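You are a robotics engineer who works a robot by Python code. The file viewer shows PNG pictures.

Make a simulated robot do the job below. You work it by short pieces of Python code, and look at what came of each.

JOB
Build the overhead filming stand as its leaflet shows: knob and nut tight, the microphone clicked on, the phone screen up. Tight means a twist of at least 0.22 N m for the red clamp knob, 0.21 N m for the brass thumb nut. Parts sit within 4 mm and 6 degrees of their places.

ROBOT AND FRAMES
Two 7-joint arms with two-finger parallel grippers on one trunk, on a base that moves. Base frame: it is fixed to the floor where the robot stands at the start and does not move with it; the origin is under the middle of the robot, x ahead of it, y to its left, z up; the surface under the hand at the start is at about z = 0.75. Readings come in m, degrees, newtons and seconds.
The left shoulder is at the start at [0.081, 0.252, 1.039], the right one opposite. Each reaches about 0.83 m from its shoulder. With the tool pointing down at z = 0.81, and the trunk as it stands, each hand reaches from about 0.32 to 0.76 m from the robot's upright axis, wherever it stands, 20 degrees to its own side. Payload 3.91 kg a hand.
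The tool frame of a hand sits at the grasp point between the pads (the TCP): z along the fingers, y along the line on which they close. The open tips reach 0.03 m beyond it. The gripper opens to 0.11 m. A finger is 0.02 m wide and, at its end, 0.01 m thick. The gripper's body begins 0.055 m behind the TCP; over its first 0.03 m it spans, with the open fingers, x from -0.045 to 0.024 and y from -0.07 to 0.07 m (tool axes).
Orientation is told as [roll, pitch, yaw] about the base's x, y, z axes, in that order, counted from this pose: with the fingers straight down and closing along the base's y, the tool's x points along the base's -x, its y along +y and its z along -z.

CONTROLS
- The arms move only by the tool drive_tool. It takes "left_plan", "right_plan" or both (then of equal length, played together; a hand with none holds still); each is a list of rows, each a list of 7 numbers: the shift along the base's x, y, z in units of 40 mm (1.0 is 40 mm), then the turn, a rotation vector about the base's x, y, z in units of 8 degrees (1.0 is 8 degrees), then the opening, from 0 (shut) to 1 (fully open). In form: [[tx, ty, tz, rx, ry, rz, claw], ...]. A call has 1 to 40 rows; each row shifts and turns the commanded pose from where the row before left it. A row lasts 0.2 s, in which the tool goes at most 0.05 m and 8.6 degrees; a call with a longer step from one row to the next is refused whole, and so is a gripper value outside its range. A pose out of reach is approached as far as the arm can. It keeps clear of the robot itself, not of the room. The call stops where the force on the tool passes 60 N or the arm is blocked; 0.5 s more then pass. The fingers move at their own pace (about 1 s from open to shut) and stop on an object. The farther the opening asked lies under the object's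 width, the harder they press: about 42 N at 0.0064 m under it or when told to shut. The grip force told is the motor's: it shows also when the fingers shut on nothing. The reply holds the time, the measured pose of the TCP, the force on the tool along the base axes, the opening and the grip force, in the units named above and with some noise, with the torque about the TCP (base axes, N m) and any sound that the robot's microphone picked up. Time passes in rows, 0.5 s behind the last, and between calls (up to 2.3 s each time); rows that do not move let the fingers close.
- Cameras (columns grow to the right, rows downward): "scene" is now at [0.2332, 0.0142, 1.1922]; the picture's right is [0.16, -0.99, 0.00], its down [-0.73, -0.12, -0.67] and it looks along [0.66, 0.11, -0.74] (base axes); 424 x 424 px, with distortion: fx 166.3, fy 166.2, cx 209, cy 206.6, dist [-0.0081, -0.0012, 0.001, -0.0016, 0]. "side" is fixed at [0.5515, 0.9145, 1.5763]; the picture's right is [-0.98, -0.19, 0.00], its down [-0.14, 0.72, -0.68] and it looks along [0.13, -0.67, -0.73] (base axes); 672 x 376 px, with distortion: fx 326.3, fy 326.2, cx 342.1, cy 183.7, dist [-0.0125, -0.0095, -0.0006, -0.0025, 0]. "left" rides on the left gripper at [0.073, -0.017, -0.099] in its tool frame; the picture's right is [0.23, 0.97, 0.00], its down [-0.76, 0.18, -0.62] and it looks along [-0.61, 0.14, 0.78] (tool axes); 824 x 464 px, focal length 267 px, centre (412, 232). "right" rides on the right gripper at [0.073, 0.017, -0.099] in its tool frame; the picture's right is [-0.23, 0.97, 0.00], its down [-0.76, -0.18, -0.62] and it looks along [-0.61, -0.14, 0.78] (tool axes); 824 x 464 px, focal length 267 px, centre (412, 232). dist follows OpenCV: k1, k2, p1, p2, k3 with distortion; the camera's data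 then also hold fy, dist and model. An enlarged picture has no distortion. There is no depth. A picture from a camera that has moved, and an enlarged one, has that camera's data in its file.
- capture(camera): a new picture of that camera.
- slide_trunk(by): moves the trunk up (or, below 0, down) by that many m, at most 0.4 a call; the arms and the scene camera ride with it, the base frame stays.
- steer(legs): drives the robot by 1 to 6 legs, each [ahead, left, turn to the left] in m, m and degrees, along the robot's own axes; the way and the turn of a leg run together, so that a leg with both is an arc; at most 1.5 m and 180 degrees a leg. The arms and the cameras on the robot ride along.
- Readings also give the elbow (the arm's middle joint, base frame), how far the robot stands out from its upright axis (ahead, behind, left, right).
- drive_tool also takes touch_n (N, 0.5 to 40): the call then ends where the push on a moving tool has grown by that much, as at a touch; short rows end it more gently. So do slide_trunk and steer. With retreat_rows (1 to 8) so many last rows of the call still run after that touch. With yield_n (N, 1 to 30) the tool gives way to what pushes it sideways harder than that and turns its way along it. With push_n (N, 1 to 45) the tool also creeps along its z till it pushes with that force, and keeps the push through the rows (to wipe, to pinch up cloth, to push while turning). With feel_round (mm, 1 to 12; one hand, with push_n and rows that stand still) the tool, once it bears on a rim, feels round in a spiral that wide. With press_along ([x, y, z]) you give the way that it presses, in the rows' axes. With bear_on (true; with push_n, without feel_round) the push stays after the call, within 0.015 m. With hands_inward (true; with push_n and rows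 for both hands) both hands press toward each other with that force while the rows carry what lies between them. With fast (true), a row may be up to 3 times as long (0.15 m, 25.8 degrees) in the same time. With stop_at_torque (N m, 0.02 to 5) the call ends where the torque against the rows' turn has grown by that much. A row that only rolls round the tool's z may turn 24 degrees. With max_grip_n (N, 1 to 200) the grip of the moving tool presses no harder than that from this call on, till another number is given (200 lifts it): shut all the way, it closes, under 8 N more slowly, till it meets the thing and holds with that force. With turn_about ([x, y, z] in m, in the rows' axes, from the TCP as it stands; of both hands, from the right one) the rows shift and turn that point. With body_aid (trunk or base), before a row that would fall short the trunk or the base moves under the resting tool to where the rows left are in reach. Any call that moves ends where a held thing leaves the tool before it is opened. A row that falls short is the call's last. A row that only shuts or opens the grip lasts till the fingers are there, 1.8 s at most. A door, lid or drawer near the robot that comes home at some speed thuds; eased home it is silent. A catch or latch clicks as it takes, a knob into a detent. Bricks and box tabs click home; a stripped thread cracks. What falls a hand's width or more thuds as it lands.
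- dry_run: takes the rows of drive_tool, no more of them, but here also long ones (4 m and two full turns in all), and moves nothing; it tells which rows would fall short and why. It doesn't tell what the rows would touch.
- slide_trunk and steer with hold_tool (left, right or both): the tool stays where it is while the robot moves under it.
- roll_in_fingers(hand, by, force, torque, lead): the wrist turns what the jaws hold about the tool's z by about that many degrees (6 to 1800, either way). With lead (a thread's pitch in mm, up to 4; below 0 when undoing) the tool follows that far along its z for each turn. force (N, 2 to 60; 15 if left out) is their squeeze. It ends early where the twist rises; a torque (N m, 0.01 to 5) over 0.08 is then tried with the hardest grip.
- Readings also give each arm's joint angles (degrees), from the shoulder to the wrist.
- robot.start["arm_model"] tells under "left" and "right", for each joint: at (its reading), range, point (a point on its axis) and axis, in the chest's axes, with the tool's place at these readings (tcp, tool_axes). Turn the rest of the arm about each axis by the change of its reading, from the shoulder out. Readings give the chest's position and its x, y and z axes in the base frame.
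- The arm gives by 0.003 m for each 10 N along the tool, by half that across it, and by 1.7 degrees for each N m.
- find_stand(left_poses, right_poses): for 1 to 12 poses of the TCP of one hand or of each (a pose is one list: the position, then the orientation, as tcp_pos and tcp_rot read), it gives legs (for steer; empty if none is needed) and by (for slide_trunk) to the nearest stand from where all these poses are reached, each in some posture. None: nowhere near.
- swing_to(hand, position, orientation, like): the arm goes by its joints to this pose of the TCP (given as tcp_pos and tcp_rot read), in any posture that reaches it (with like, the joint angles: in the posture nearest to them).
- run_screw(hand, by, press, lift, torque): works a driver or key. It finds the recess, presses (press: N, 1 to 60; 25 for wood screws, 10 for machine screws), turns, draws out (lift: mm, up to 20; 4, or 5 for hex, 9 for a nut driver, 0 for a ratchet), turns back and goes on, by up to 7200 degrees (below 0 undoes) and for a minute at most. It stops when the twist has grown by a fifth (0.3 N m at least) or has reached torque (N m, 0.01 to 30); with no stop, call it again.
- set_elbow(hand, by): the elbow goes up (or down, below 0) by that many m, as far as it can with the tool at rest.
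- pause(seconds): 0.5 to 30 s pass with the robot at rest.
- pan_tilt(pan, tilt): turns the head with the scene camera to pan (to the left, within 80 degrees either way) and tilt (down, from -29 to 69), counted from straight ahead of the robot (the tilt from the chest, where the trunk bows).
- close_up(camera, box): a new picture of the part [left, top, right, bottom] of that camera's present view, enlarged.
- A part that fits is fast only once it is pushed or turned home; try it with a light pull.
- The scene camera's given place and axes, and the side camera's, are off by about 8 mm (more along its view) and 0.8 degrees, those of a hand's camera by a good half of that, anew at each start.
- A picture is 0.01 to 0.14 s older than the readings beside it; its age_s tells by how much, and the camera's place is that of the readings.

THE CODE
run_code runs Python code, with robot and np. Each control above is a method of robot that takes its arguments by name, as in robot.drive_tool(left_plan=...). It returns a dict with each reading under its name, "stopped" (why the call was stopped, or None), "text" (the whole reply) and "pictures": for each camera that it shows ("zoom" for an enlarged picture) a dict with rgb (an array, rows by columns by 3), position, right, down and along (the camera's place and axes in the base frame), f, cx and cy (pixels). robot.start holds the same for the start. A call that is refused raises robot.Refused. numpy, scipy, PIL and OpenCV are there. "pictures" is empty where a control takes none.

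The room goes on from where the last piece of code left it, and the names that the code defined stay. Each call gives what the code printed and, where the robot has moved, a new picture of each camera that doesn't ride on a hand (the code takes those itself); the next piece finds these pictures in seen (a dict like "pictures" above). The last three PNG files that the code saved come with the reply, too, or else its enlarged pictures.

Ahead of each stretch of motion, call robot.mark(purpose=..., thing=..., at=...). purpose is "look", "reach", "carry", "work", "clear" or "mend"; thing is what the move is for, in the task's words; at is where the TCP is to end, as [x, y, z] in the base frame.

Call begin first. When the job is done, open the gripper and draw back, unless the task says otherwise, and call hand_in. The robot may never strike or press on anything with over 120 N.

Request:
begin()

```text
The code runs in /workdir/runs/start0.
time_s: 0.0
left_tcp_pos: [0.3948, 0.2825, 1.079]
left_tcp_rot: [0.0, 0.0, 0.0]
left_contact_force: [0.4, -0.6, 0.1]
left_torque: [0.03, 0.02, 0.01]
left_finger_gap: 0.11
left_grip_force: 0.1
left_joint angles: [18.0, 131.5, 41.2, 116.0, 134.0, -88.0, 46.1]
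left_elbow: [0.1664, 0.4893, 1.2584]
right_tcp_pos: [0.4977, 0.0042, 1.0386]
right_tcp_rot: [0.0, 0.0, 0.0]
right_contact_force: [-0.5, -0.4, -0.6]
right_torque: [-0.04, -0.04, 0.04]
right_finger_gap: 0.11
right_grip_force: 0.0
right_joint angles: [138.0, 8.4, -76.1, 81.2, -77.8, 107.6, -103.5]
right_elbow: [0.4021, -0.2739, 1.1307]
trunk travel left (down, up): [-0.3, 0.214]
robot x, y, heading: [0.0019, 0.0019, 0.4]
stands out: [0.543, 0.316, 0.568, 0.341]
chest position: [0.0642, 0.0005, 1.05]
chest axes: [[0.8328, 0.0, -0.5536], [0.0, 1.0, 0.0], [0.5536, 0.0, 0.8328]]
head pan, tilt: [9.1, 48.0]
at 0 s; pictures: scene, side
```

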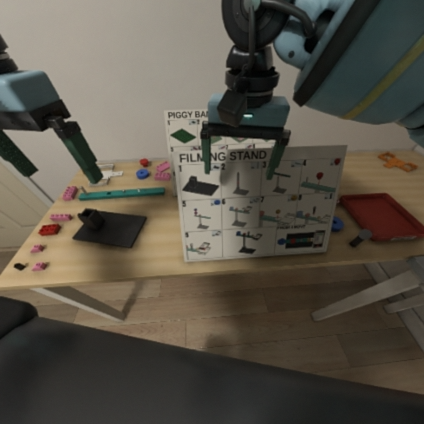

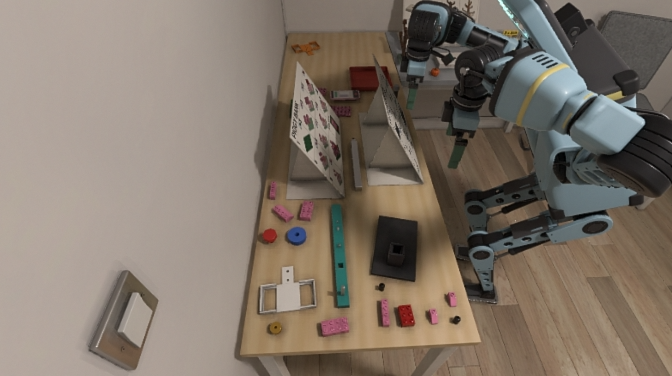

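```python
from PIL import Image
def save(p,name,scale=1):
    im=Image.fromarray(np.asarray(p['rgb'] if isinstance(p,dict) else p).astype(np.uint8))
    if scale!=1: im=im.resize((int(im.width*scale),int(im.height*scale)),Image.LANCZOS)
    im.save(name)
print(robot.start.keys())
print(robot.start['arm_model'])
r=robot.close_up(camera='scene',box=[170,135,350,275])
z=r['pictures']['zoom']; print(z['rgb'].shape, {k:v for k,v in z.items() if k!='rgb'})
save(z,'a.png')
r=robot.capture(camera='right'); save(r['pictures']['right'],'b.png')
r=robot.capture(camera='left'); save(r['pictures']['left'],'c.png')
```

```text
dict_keys(['stopped', 'text', 'time_s', 'left_tcp_pos', 'left_tcp_rot', 'left_contact_force', 'left_torque', 'left_finger_gap', 'left_grip_force', 'left_joint angles', 'left_elbow', 'right_tcp_pos', 'right_tcp_rot', 'right_contact_force', 'right_torque', 'right_finger_gap', 'right_grip_force', 'right_joint angles', 'right_elbow', 'trunk travel left (down, up)', 'robot x, y, heading', 'stands out', 'chest position', 'chest axes', 'head pan, tilt', 'pictures', 'arm_model'])
{'left': {'at': [18.04, 131.54, 41.19, 115.96, 133.96, -88.03, 46.12], 'range': [[-66.0, 170.0], [-23.0, 147.0], [-147.0, 147.0], [2.0, 144.0], [-164.0, 164.0], [-115.0, 115.0], [-172.0, 172.0]], 'point': [[0.02, 0.182, 0.0], [0.02, 0.252, 0.0], [-0.0005, 0.3267, 0.063], [-0.0315, 0.488, 0.2309], [0.029, 0.4316, 0.292], [0.1534, 0.2812, 0.3662], [0.1839, 0.2812, 0.3204]], 'axis': [[0.0, -1.0, 0.0], [0.9508, 0.0, 0.3098], [0.2054, -0.7485, -0.6305], [0.8007, 0.499, -0.3315], [-0.5959, 0.7203, -0.355], [-0.6002, -0.6932, -0.3991], [-0.5537, 0.0, 0.8327]], 'slides': [False, False, False, False, False, False, False], 'tcp': [0.2586, 0.2812, 0.208], 'tool_axes': [[-0.8327, -0.0001, -0.5537], [-0.0001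, 1.0, 0.0], [0.5537, 0.0, -0.8327]]}, 'right': {'at': [138.05, 8.38, -76.06, 81.19, -77.76, 107.63, -103.5], 'range': [[-66.0, 170.0], [-23.0, 147.0], [-147.0, 147.0], [2.0, 144.0], [-164.0, 164.0], [-115.0, 115.0], [-172.0, 172.0]], 'point': [[0.02, -0.182, 0.0], [0.02, -0.252, 0.0], [0.086, -0.2665, 0.0735], [0.2376, -0.2717, 0.2528], [0.2593, -0.1893, 0.3104], [0.263, 0.0042, 0.3889], [0.2935, 0.0042, 0.3431]], 'axis': [[0.0, -1.0, 0.0], [0.7437, 0.0, -0.6685], [0.6614, -0.1457, 0.7357], [-0.7452, -0.2384, 0.6227], [0.0176, 0.9265, 0.3758], [-0.8094, 0.2339, -0.5387], [0.5541, 0.0002, -0.8324]], 'slides': [False, False, False, False, False, False, False], 'tcp': [0.3683, 0.0042, 0.2307], 'tool_axes': [[-0.8324, 0.0005, -0.5541], [0.0003, 1.0, 0.0005], [0.5541, 0.0002, -0.8324]]}}
(424, 424, 3) {'position': array([0.2332, 0.0142, 1.1922]), 'right': array([ 0.1587, -0.9873,  0.    ]), 'down': array([-0.7336, -0.1179, -0.6693]), 'along': array([ 0.6608,  0.1062, -0.743 ]), 'f': 387.5, 'cx': 90.8, 'cy': 216.2, 'age_s': 0.042}
at 0 s; pictures: a.png, b.png, c.png
```

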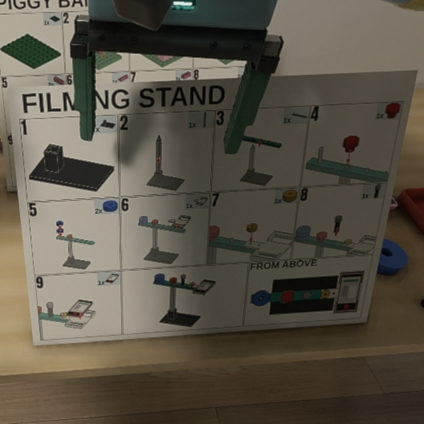

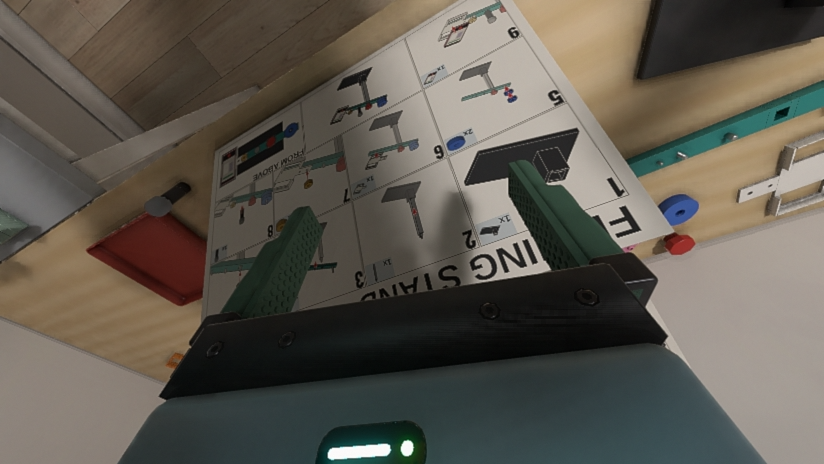

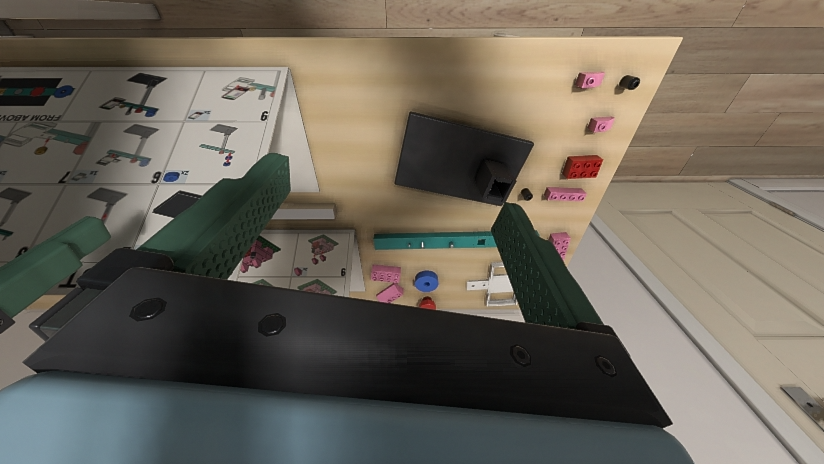

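```python
def zoom(cam,box,name=None,scale=1):
    r=robot.close_up(camera=cam,box=[int(b) for b in box]); z=r['pictures']['zoom']
    if name: save(z,name,scale)
    return z
def grid(ims,name,cols=2,scale=1):
    ims=[np.asarray(i['rgb'] if isinstance(i,dict) else i) for i in ims]
    h=max(i.shape[0] for i in ims); w=max(i.shape[1] for i in ims)
    rows=(len(ims)+cols-1)//cols
    G=np.zeros((rows*h,cols*w,3),np.uint8)
    for k,i in enumerate(ims):
        G[(k//cols)*h:(k//cols)*h+i.shape[0],(k%cols)*w:(k%cols)*w+i.shape[1]]=i
    save(G,name,scale)
B=[[176,160,226,210],[215,158,265,208],[255,158,305,208],[295,156,345,206]]
grid([zoom('scene',b) for b in B],'a.png',2,1.3)
B=[[176,190,226,240],[215,190,265,240],[255,190,305,240],[293,188,343,238]]
grid([zoom('scene',b) for b in B],'b.png',2,1.3)
B=[[176,220,226,270],[222,218,272,268],[272,208,332,268]]
grid([zoom('scene',b) for b in B],'c.png',2,1.3)
```

```text
at 0 s; pictures: a.png, b.png, c.png
```

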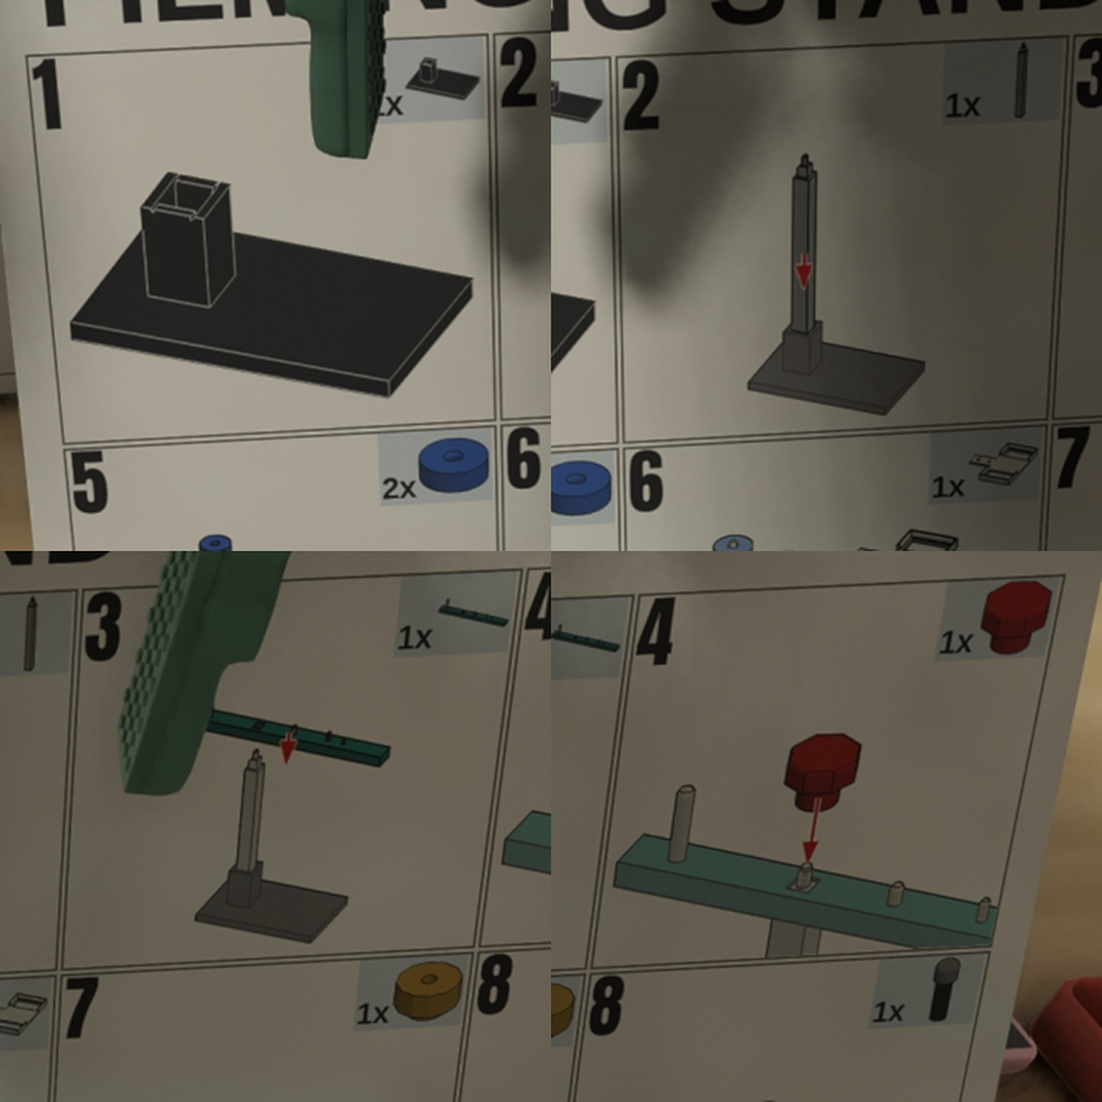

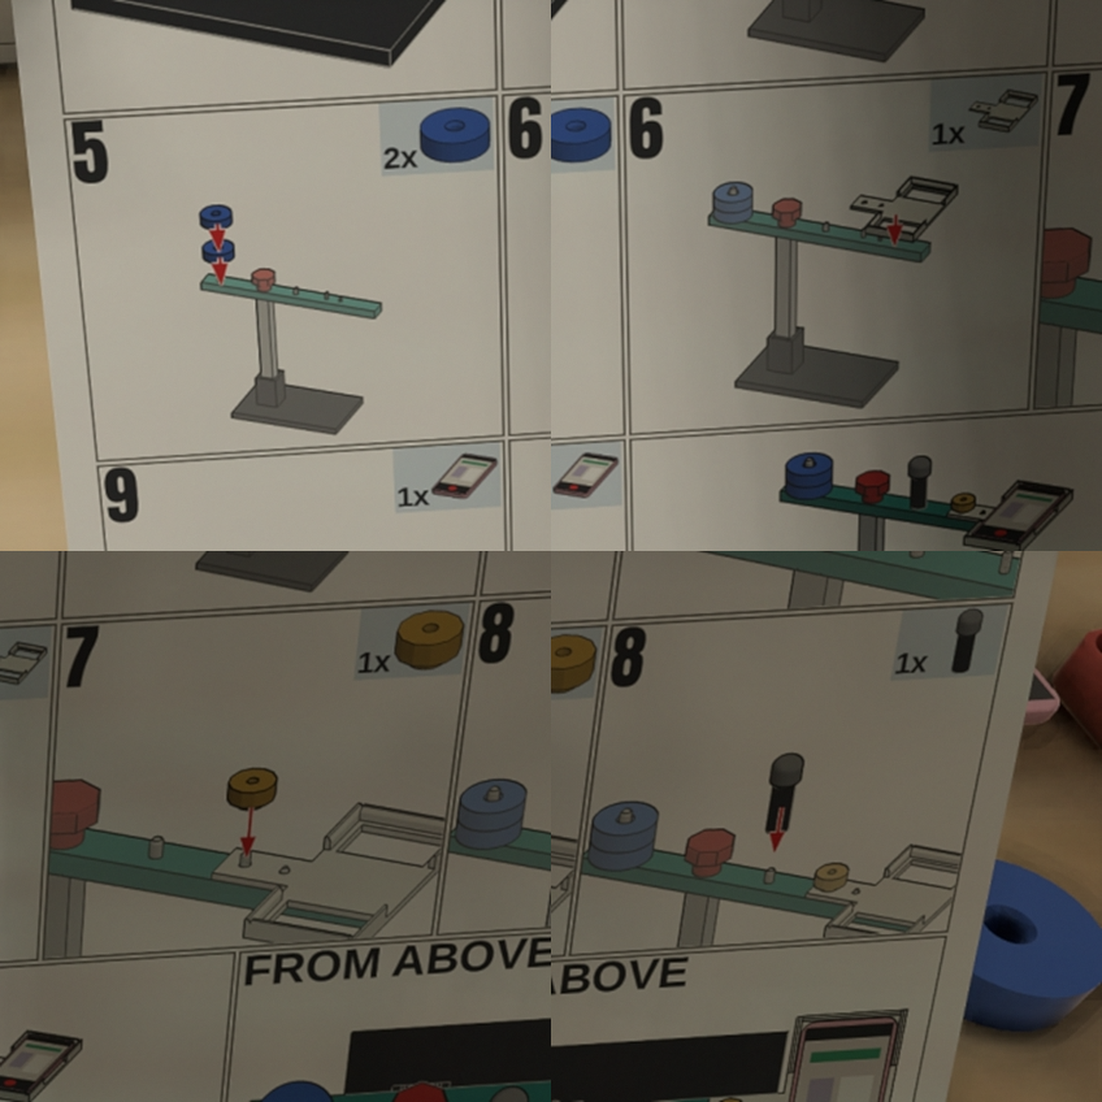

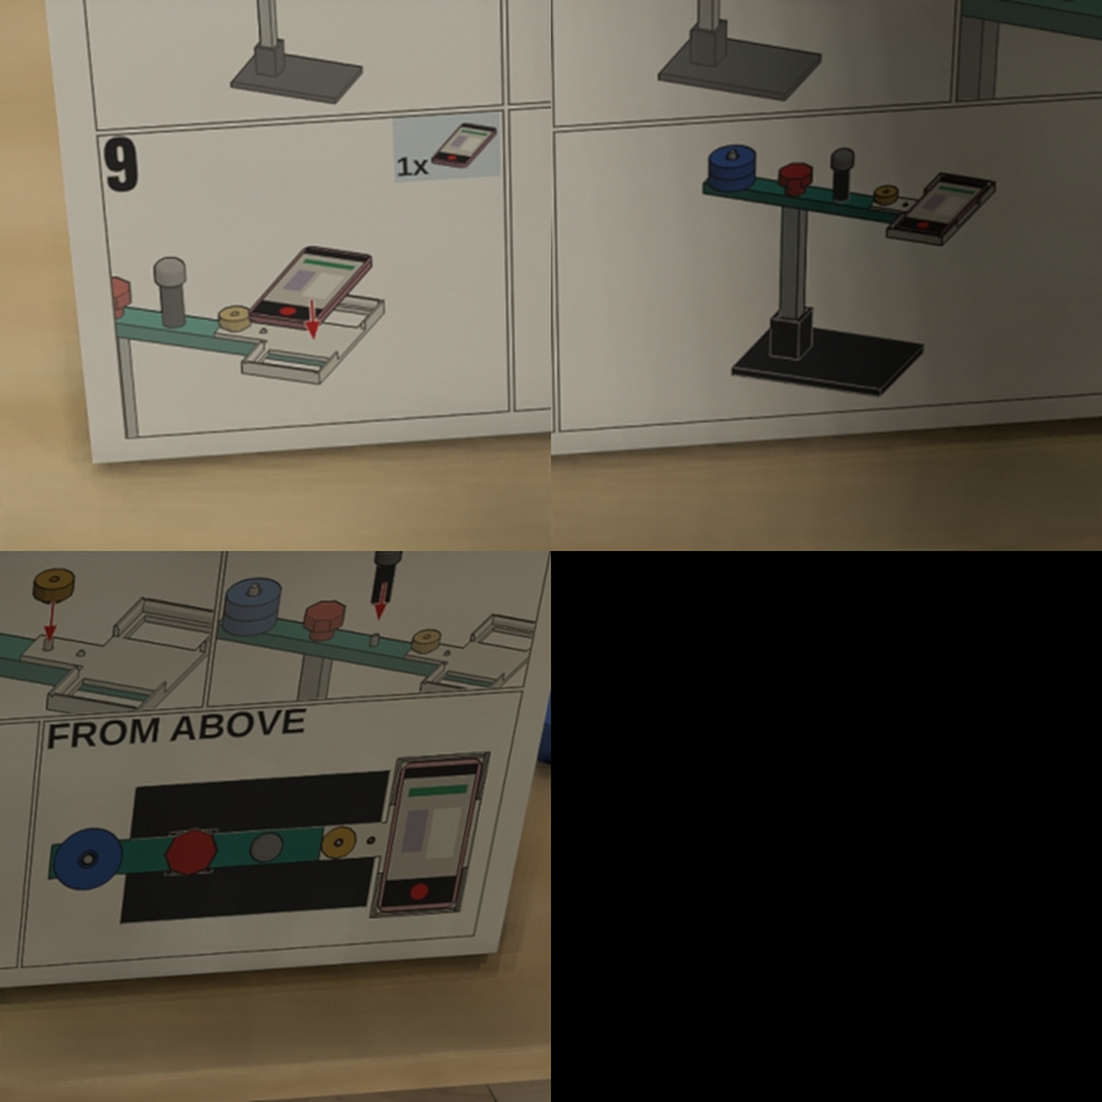

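```python
zoom('side',[235,190,485,350],'a.png',1.6)
zoom('side',[265,20,445,200],'b.png',2)
grid([zoom('scene',[0,140,180,290]),zoom('scene',[304,140,424,260])],'c.png',2,1.5)
```

```text
at 0 s; pictures: a.png, b.png, c.png
```

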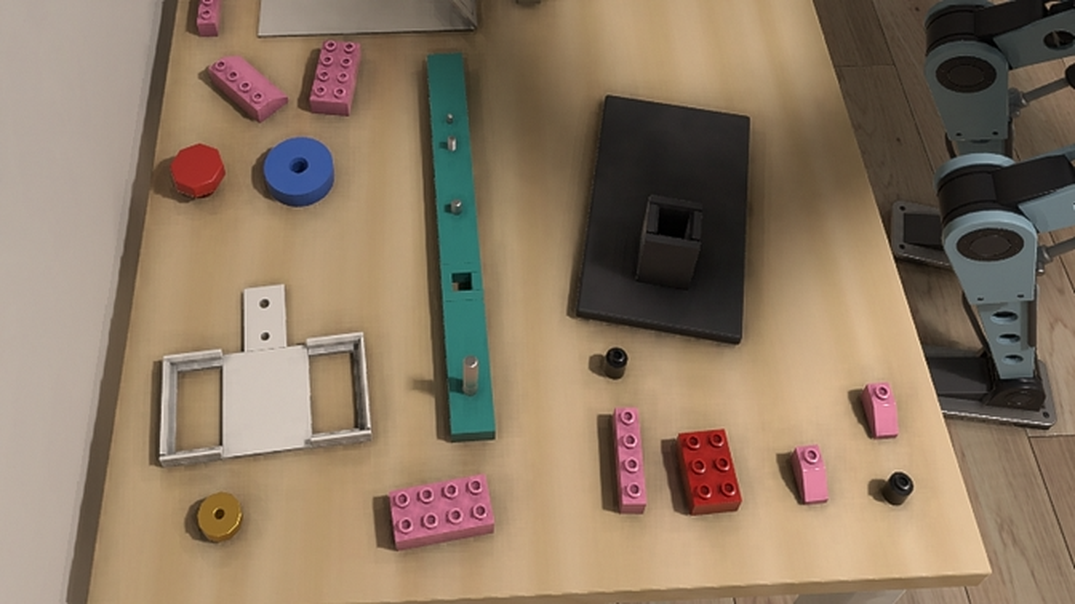

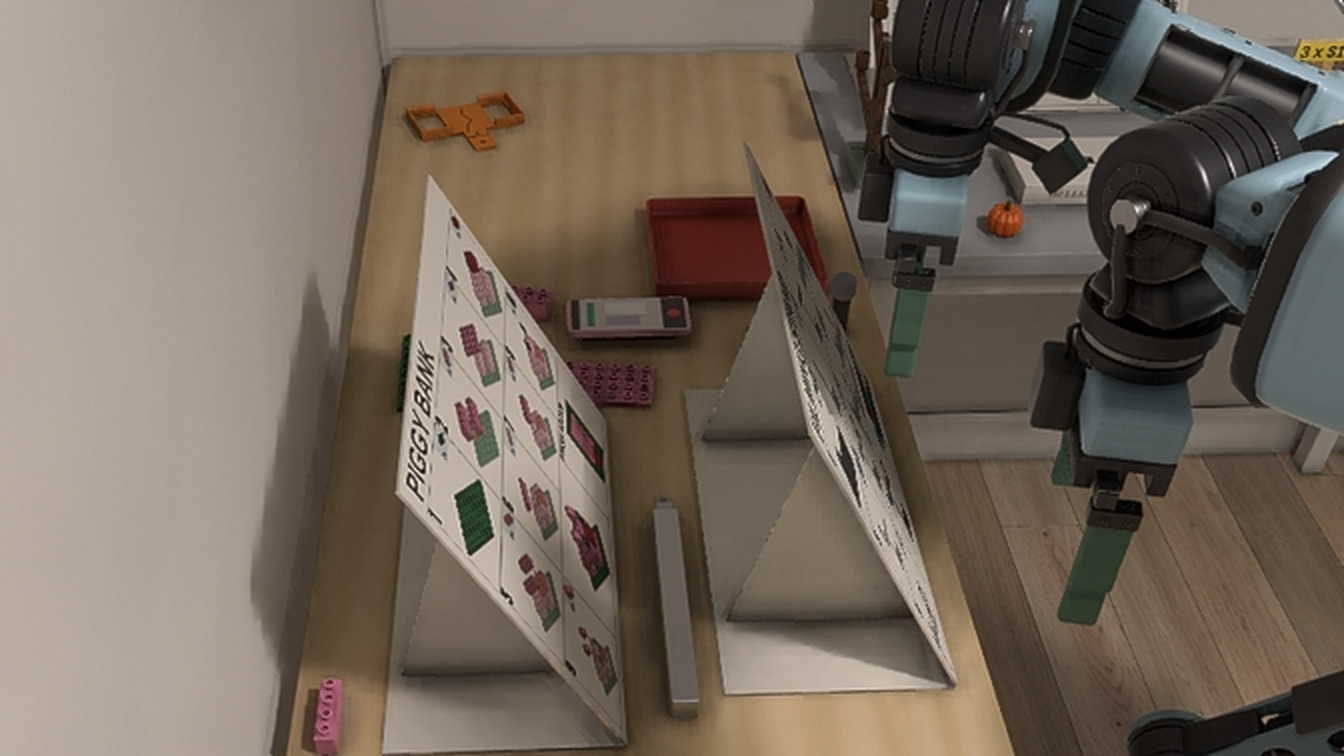

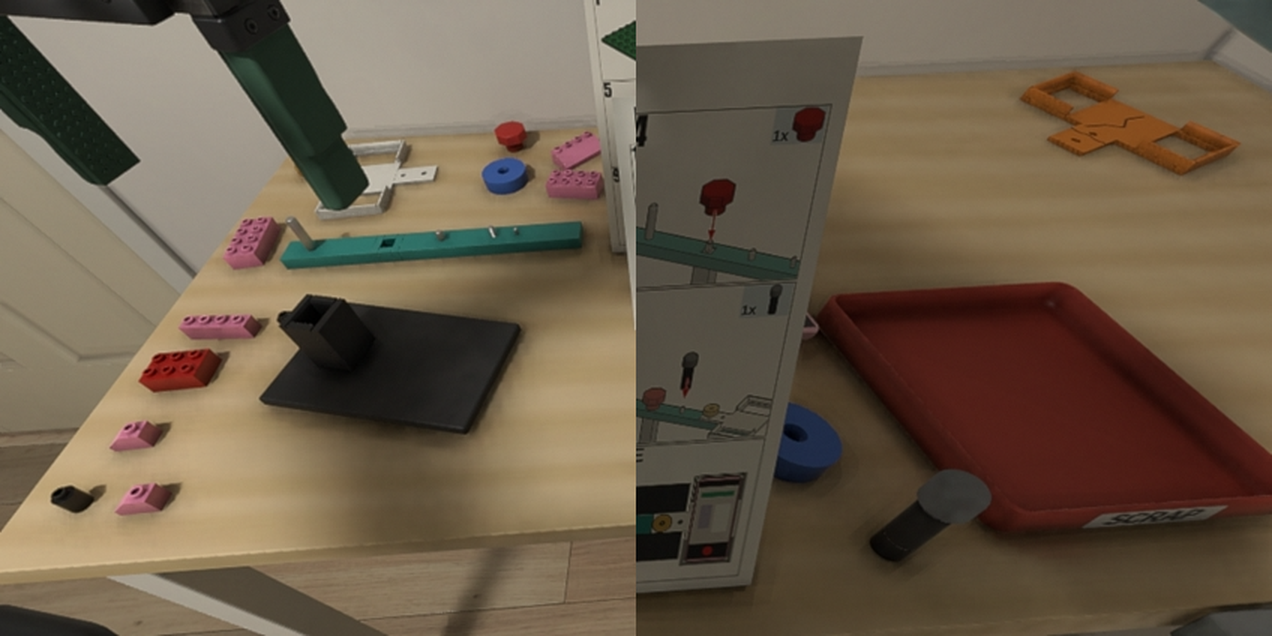

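```python
import cv2
def ray(p,u,v):
    f=p['f']; 
    if 'dist' in p and p.get('dist') is not None:
        K=np.array([[p['f'],0,p['cx']],[0,p.get('fy',p['f']),p['cy']],[0,0,1.]])
        x,y=cv2.undistortPoints(np.array([[[u,v]]],float),K,np.array(p['dist'],float))[0,0]
    else: x,y=(u-p['cx'])/f,(v-p['cy'])/f
    d=np.array(p['along'])+x*np.array(p['right'])+y*np.array(p['down'])
    return np.array(p['position'],float),d/np.linalg.norm(d)
def onz(p,u,v,z):
    o,d=ray(p,u,v); return o+d*(z-o[2])/d[2]
def proj(p,P):
    P=np.asarray(P,float)-np.array(p['position']); 
    w=P@np.array(p['along'])
    return np.stack([p['cx']+p['f']*(P@np.array(p['right']))/w,p['cy']+p['f']*(P@np.array(p['down']))/w],-1)
def tri(obs):
    A=np.zeros((3,3));b=np.zeros(3)
    R=[ray(*o) for o in obs]
    for o,d in R:
        M=np.eye(3)-np.outer(d,d);A+=M;b+=M@o
    X=np.linalg.solve(A,b)
    return X,[round(float(np.linalg.norm(np.cross(X-o,d))),4) for o,d in R]
np.set_printoptions(precision=4,suppress=True)
Z={}
Z['L_base']=zoom('left',[380,95,560,215],'a.png',1.4)
Z['L_arm']=zoom('left',[360,215,540,320],'b.png',1.4)
Z['L_post']=zoom('left',[220,170,380,260],'c.png',1.4)
for k in Z: print(k,Z[k]['rgb'].shape,{a:b for a,b in Z[k].items() if a!='rgb'})
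print({k:{a:b for a,b in v.items() if a!='rgb'} for k,v in robot.start['pictures'].items()})
```

```text
L_base (464, 824, 3) {'position': array([0.3201, 0.2647, 1.1789]), 'right': array([-0.227 ,  0.9739, -0.0002]), 'down': array([0.762 , 0.1777, 0.6227]), 'along': array([ 0.6065,  0.1412, -0.7825]), 'f': 1032.8, 'cx': 187.7, 'cy': 529.7, 'age_s': 0.043}
L_arm (464, 824, 3) {'position': array([0.3201, 0.2647, 1.1789]), 'right': array([-0.227 ,  0.9739, -0.0002]), 'down': array([0.762 , 0.1777, 0.6227]), 'along': array([ 0.6065,  0.1412, -0.7825]), 'f': 1180.4, 'cx': 244.1, 'cy': 75.1, 'age_s': 0.043}
L_post (464, 824, 3) {'position': array([0.3201, 0.2647, 1.1789]), 'right': array([-0.227 ,  0.9739, -0.0002]), 'down': array([0.762 , 0.1777, 0.6227]), 'along': array([ 0.6065,  0.1412, -0.7825]), 'f': 1375.6, 'cx': 988.8, 'cy': 319.6, 'age_s': 0.043}
{'scene': {'position': array([0.2332, 0.0142, 1.1922]), 'right': array([ 0.1587, -0.9873,  0.    ]), 'down': array([-0.7336, -0.1179, -0.6693]), 'along': array([ 0.6608,  0.1062, -0.743 ]), 'f': 166.3, 'cx': 209.0, 'cy': 206.6, 'fy': 166.2, 'dist': array([-0.0081, -0.0012,  0.001 , -0.0016,  0.    ]), 'model': 'radial', 'age_s': 0.042}, 'right': {'position': array([0.4246, 0.0221, 1.1368]), 'right': array([ 0.2273,  0.9738, -0.0007]), 'down': array([ 0.7605, -0.177 ,  0.6248]), 'along': array([ 0.6082, -0.1426, -0.7808]), 'f': 267.1, 'cx': 412.0, 'cy': 232.0, 'age_s': 0.019}, 'left': {'position': array([0.3201, 0.2647, 1.1789]), 'right': array([-0.227 ,  0.9739, -0.0002]), 'down': array([0.762 , 0.1777, 0.6227]), 'along': array([ 0.6065,  0.1412, -0.7825]), 'f': 267.1, 'cx': 412.0, 'cy': 232.0, 'age_s': 0.043}, 'side': {'position': array([0.5515, 0.9145, 1.5763]), 'right': array([-0.9827, -0.1851,  0.    ]), 'down': array([-0.1356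,  0.72  , -0.6805]), 'along': array([ 0.126 , -0.6688, -0.7327]), 'f': 326.3, 'cx': 342.1, 'cy': 183.7, 'fy': 326.2, 'dist': array([-0.0125, -0.0095, -0.0006, -0.0025,  0.    ]), 'model': 'radial', 'age_s': 0.04}}
at 0 s; pictures: a.png, b.png, c.png
```

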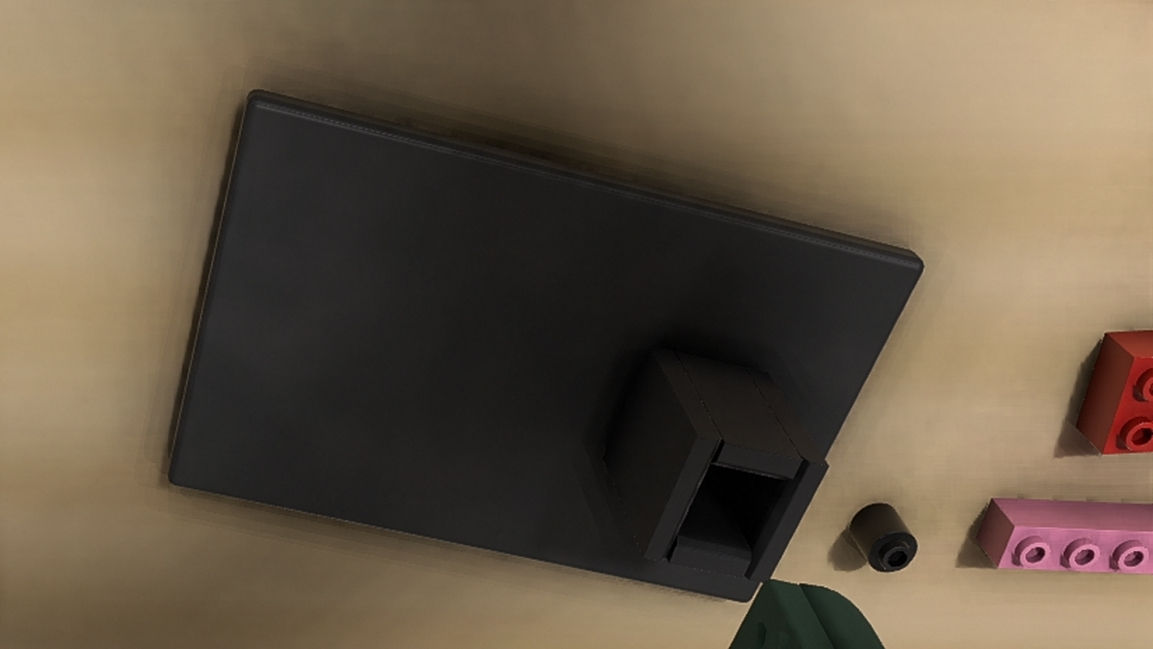

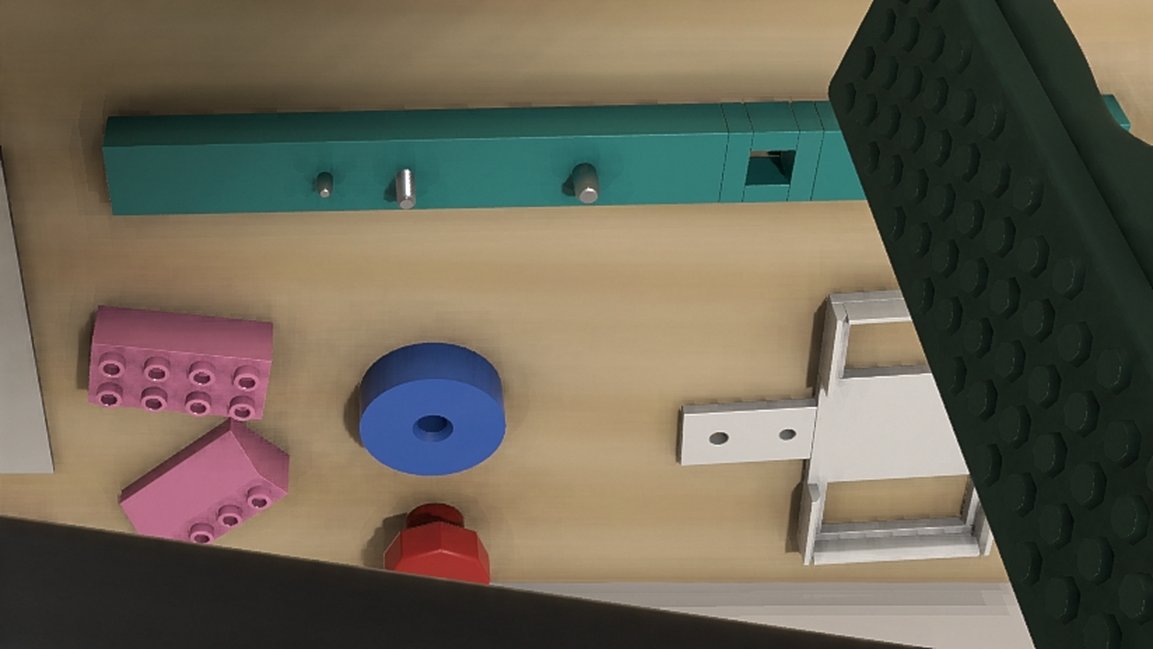

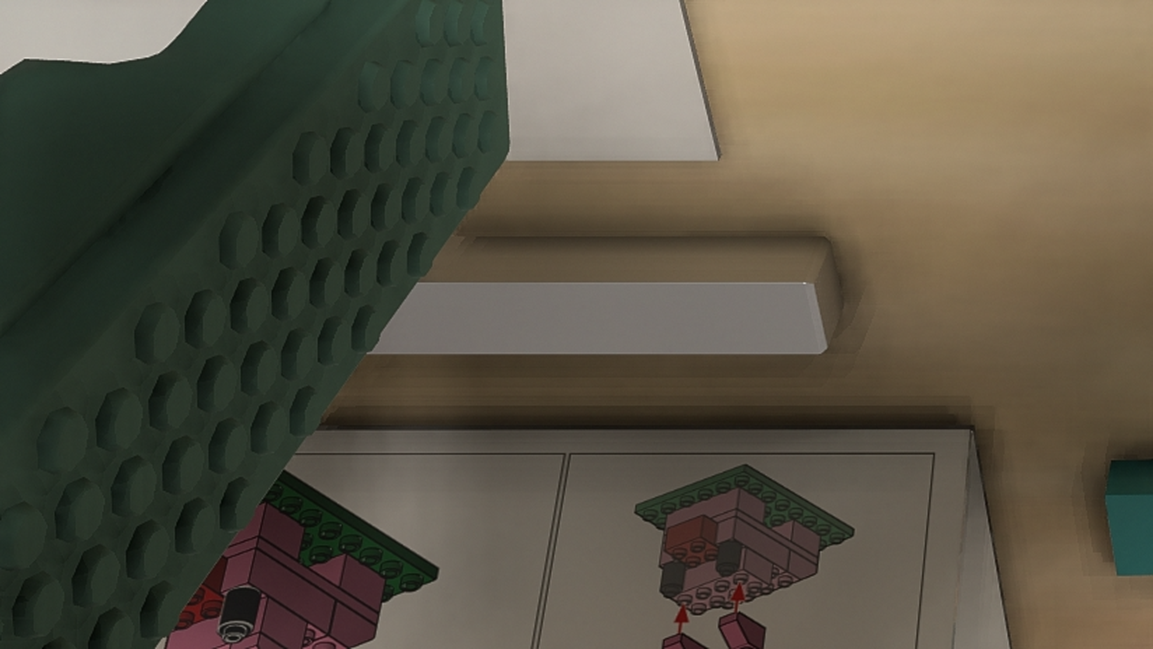

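```python
Z['S_base']=zoom('side',[325,205,450,290],'a.png',2)
Z['S_post']=zoom('side',[325,125,400,200],'b.png',2)
Z['C_base']=zoom('scene',[65,170,175,260],'c.png',2.5)
```

```text
at 0 s; pictures: a.png, b.png, c.png
```

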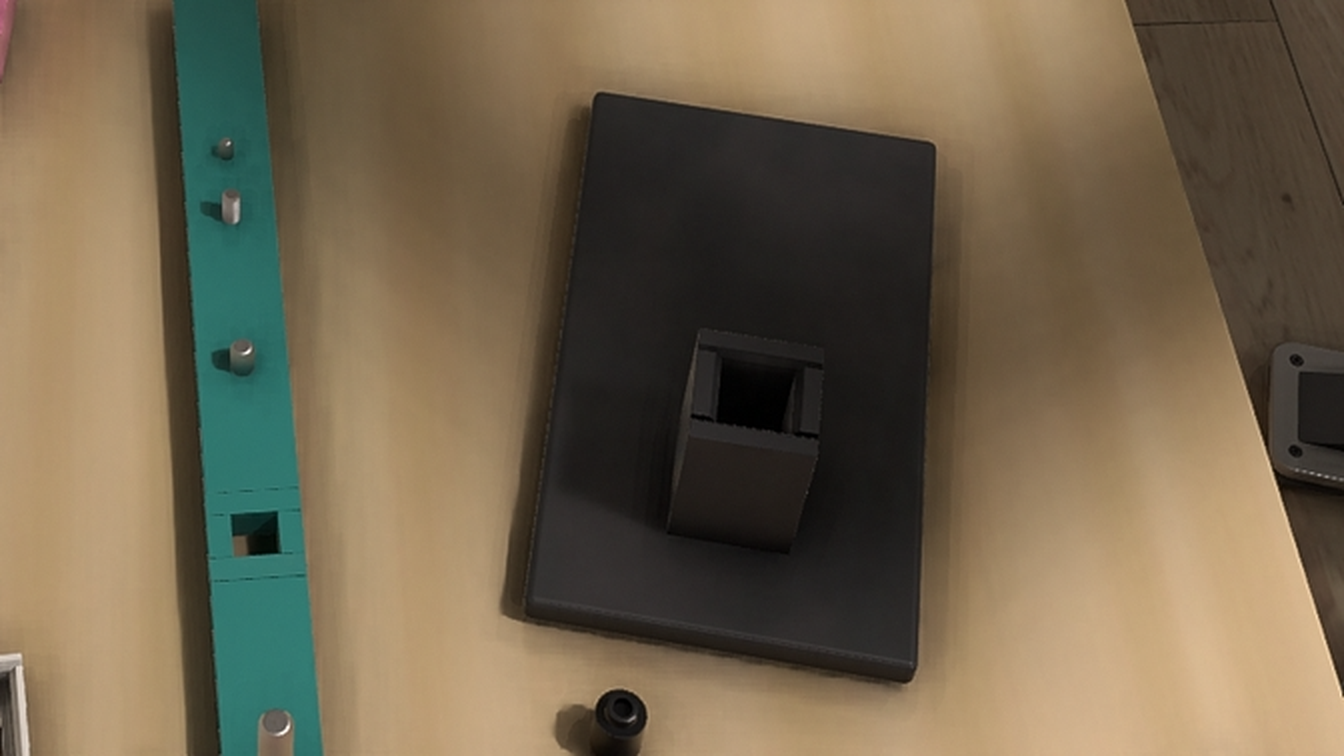

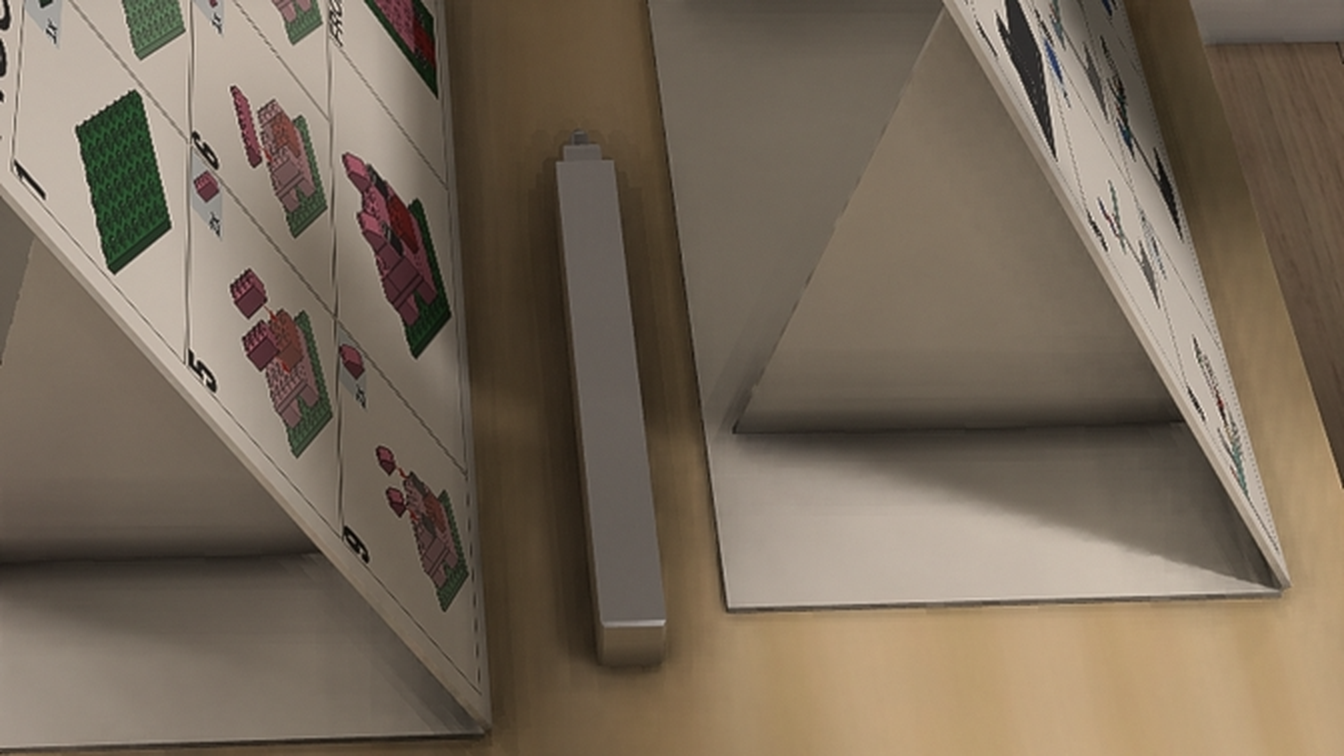

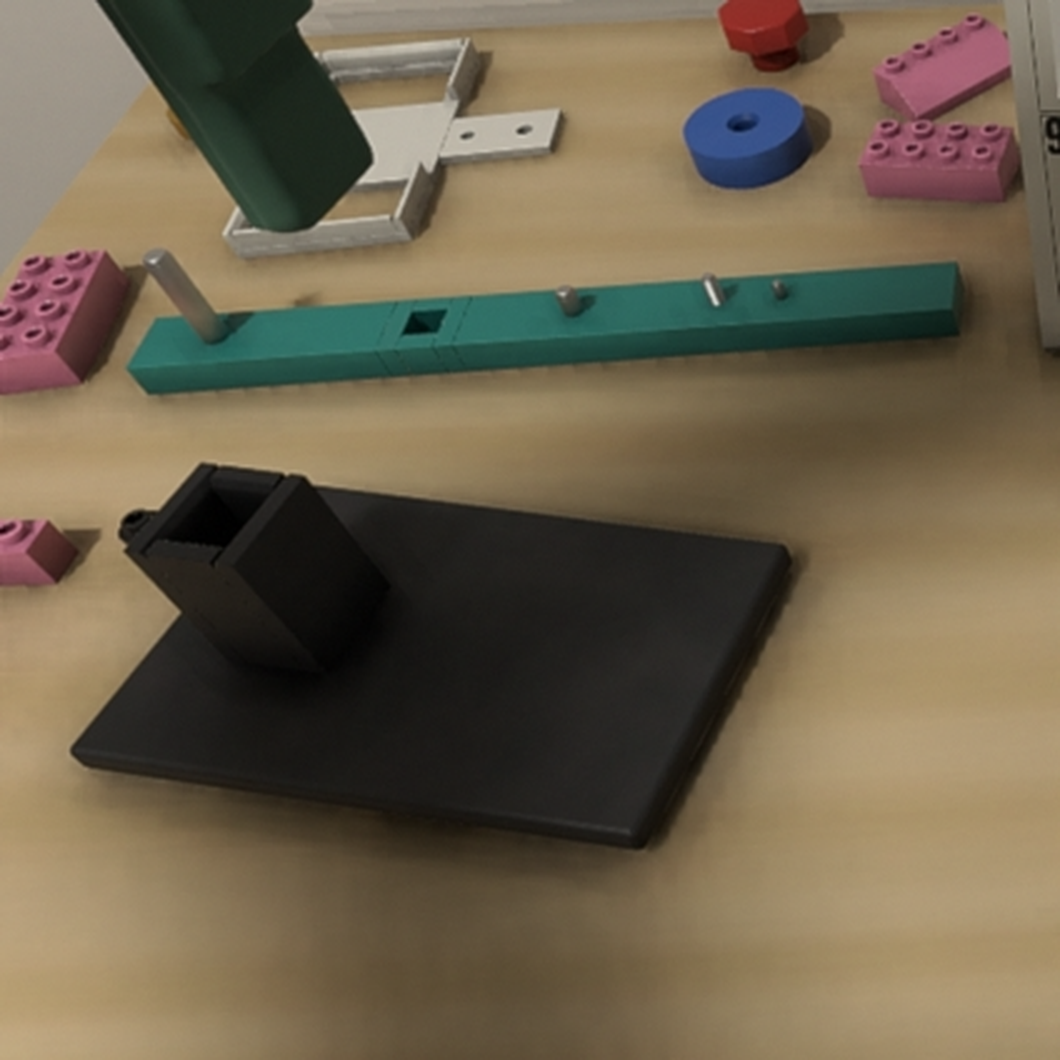

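```python
SC={'L_base':1.4,'L_arm':1.4,'L_post':1.4,'S_base':2,'S_post':2,'C_base':2.5}
def O(k,u,v):
    s=SC[k]; return (Z[k],(u+.5)/s-.5,(v+.5)/s-.5)
pts={
'A':[('L_base',250,100),('S_base',937,143),('C_base',641,834)],
'B':[('L_base',925,265),('S_base',917,665),('C_base',70,750)],
'C':[('L_base',750,603),('S_base',526,602)],
'D':[('L_base',167,484),('S_base',595,92),('C_base',789,546)],
'pin_s':[('L_arm',326,191),('S_base',226,143),('C_base',778,284)],
'stud':[('L_arm',406,203),('S_base',231,194),('C_base',708,279)],
'micpin':[('L_arm',588,195),('S_base',243,346),('C_base',565,292)],
'tall':[('S_base',277,722),('C_base',155,257)],
'h1':[('L_arm',751,150),('S_base',277,511),('C_base',436,332)],
'h2':[('L_arm',795,149),('S_base',280,553),('C_base',402,335)],
'h3':[('L_arm',790,184),('S_base',233,555),('C_base',416,312)],
'h4':[('L_arm',746,185),('S_base',231,513),('C_base',447,310)],
'ae1':[('L_arm',104,148),('C_base',955,309)],
'ae2':[('L_arm',112,214),('C_base',957,262)],
'so1':[('L_base',701,437),('S_base',826,347),('C_base',222,564)],
'so2':[('L_base',828,465),('S_base',820,455),('C_base',127,553)],
'so4':[('L_base',644,558),('S_base',698,329),('C_base',303,477)],
'p1':[('L_post',813,283),('S_post',666,621)],
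'p2':[('L_post',827,352),('S_post',603,623)],
'lf1':[('L_post',720,159),('S_post',728,608)],
'lf2':[('L_post',973,429),('S_post',491,731)],
'ch1':[('L_arm',719,438),('C_base',525,129)],
'ch2':[('L_arm',787,434),('C_base',467,135)],
'w':[('L_arm',433,428),('C_base',743,123)],
}
for k,v in pts.items(): print(k,*tri([O(*o) for o in v]))
```

```text
A [0.4313 0.2802 0.7538] [0.0066, 0.0032, 0.0042]
B [0.4311 0.4805 0.7535] [0.0111, 0.0035, 0.009]
C [0.5489 0.486  0.7644] [0.0039, 0.0039]
D [0.5508 0.2809 0.7531] [0.0052, 0.0046, 0.0045]
pin_s [0.6742 0.336  0.7639] [0.0071, 0.0053, 0.0076]
stud [0.6673 0.3611 0.77  ] [0.0078, 0.0054, 0.0083]
micpin [0.6524 0.4176 0.7677] [0.009, 0.0051, 0.0086]
tall [0.6162 0.5496 0.7908] [0.0021, 0.0021]
h1 [0.6318 0.4678 0.7562] [0.0094, 0.0047, 0.0083]
h2 [0.6284 0.4816 0.7556] [0.0099, 0.0046, 0.0087]
h3 [0.6428 0.4851 0.7553] [0.0108, 0.0048, 0.0096]
h4 [0.6458 0.4714 0.7562] [0.01, 0.0051, 0.0091]
ae1 [0.6915 0.2687 0.74  ] [0.0046, 0.0046]
ae2 [0.7165 0.2757 0.7442] [0.0052, 0.0052]
so1 [0.4707 0.4138 0.8157] [0.0088, 0.0043, 0.0068]
so2 [0.4711 0.4504 0.8136] [0.0107, 0.0039, 0.0089]
so4 [0.5098 0.4138 0.8137] [0.0092, 0.0047, 0.0075]
p1 [0.6204 0.1832 0.7707] [0.0029, 0.0029]
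p2 [0.641 0.188 0.771] [0.0026, 0.0026]
lf1 [0.6023 0.1543 0.75  ] [0.0028, 0.0028]
lf2 [0.6717 0.2263 0.7539] [0.0023, 0.0023]
ch1 [0.827  0.5538 0.7005] [0.0059, 0.0059]
ch2 [0.8214 0.584  0.6972] [0.0058, 0.0058]
w [0.812  0.4192 0.7321] [0.0068, 0.0068]
at 0 s; pictures: none, as the robot has not moved
```

```python
def zz(k,cam,box,name=None,scale=1):
    Z[k]=zoom(cam,box,name,scale); SC[k]=scale; return Z[k]
zz('S_mid','side',[265,20,485,200],'a.png',2)
zz('C_mid','scene',[150,90,360,280],'b.png',2.5)
zz('R_full','right',[400,0,824,300],'c.png',1.5)
```

```text
at 0 s; pictures: a.png, b.png, c.png
```

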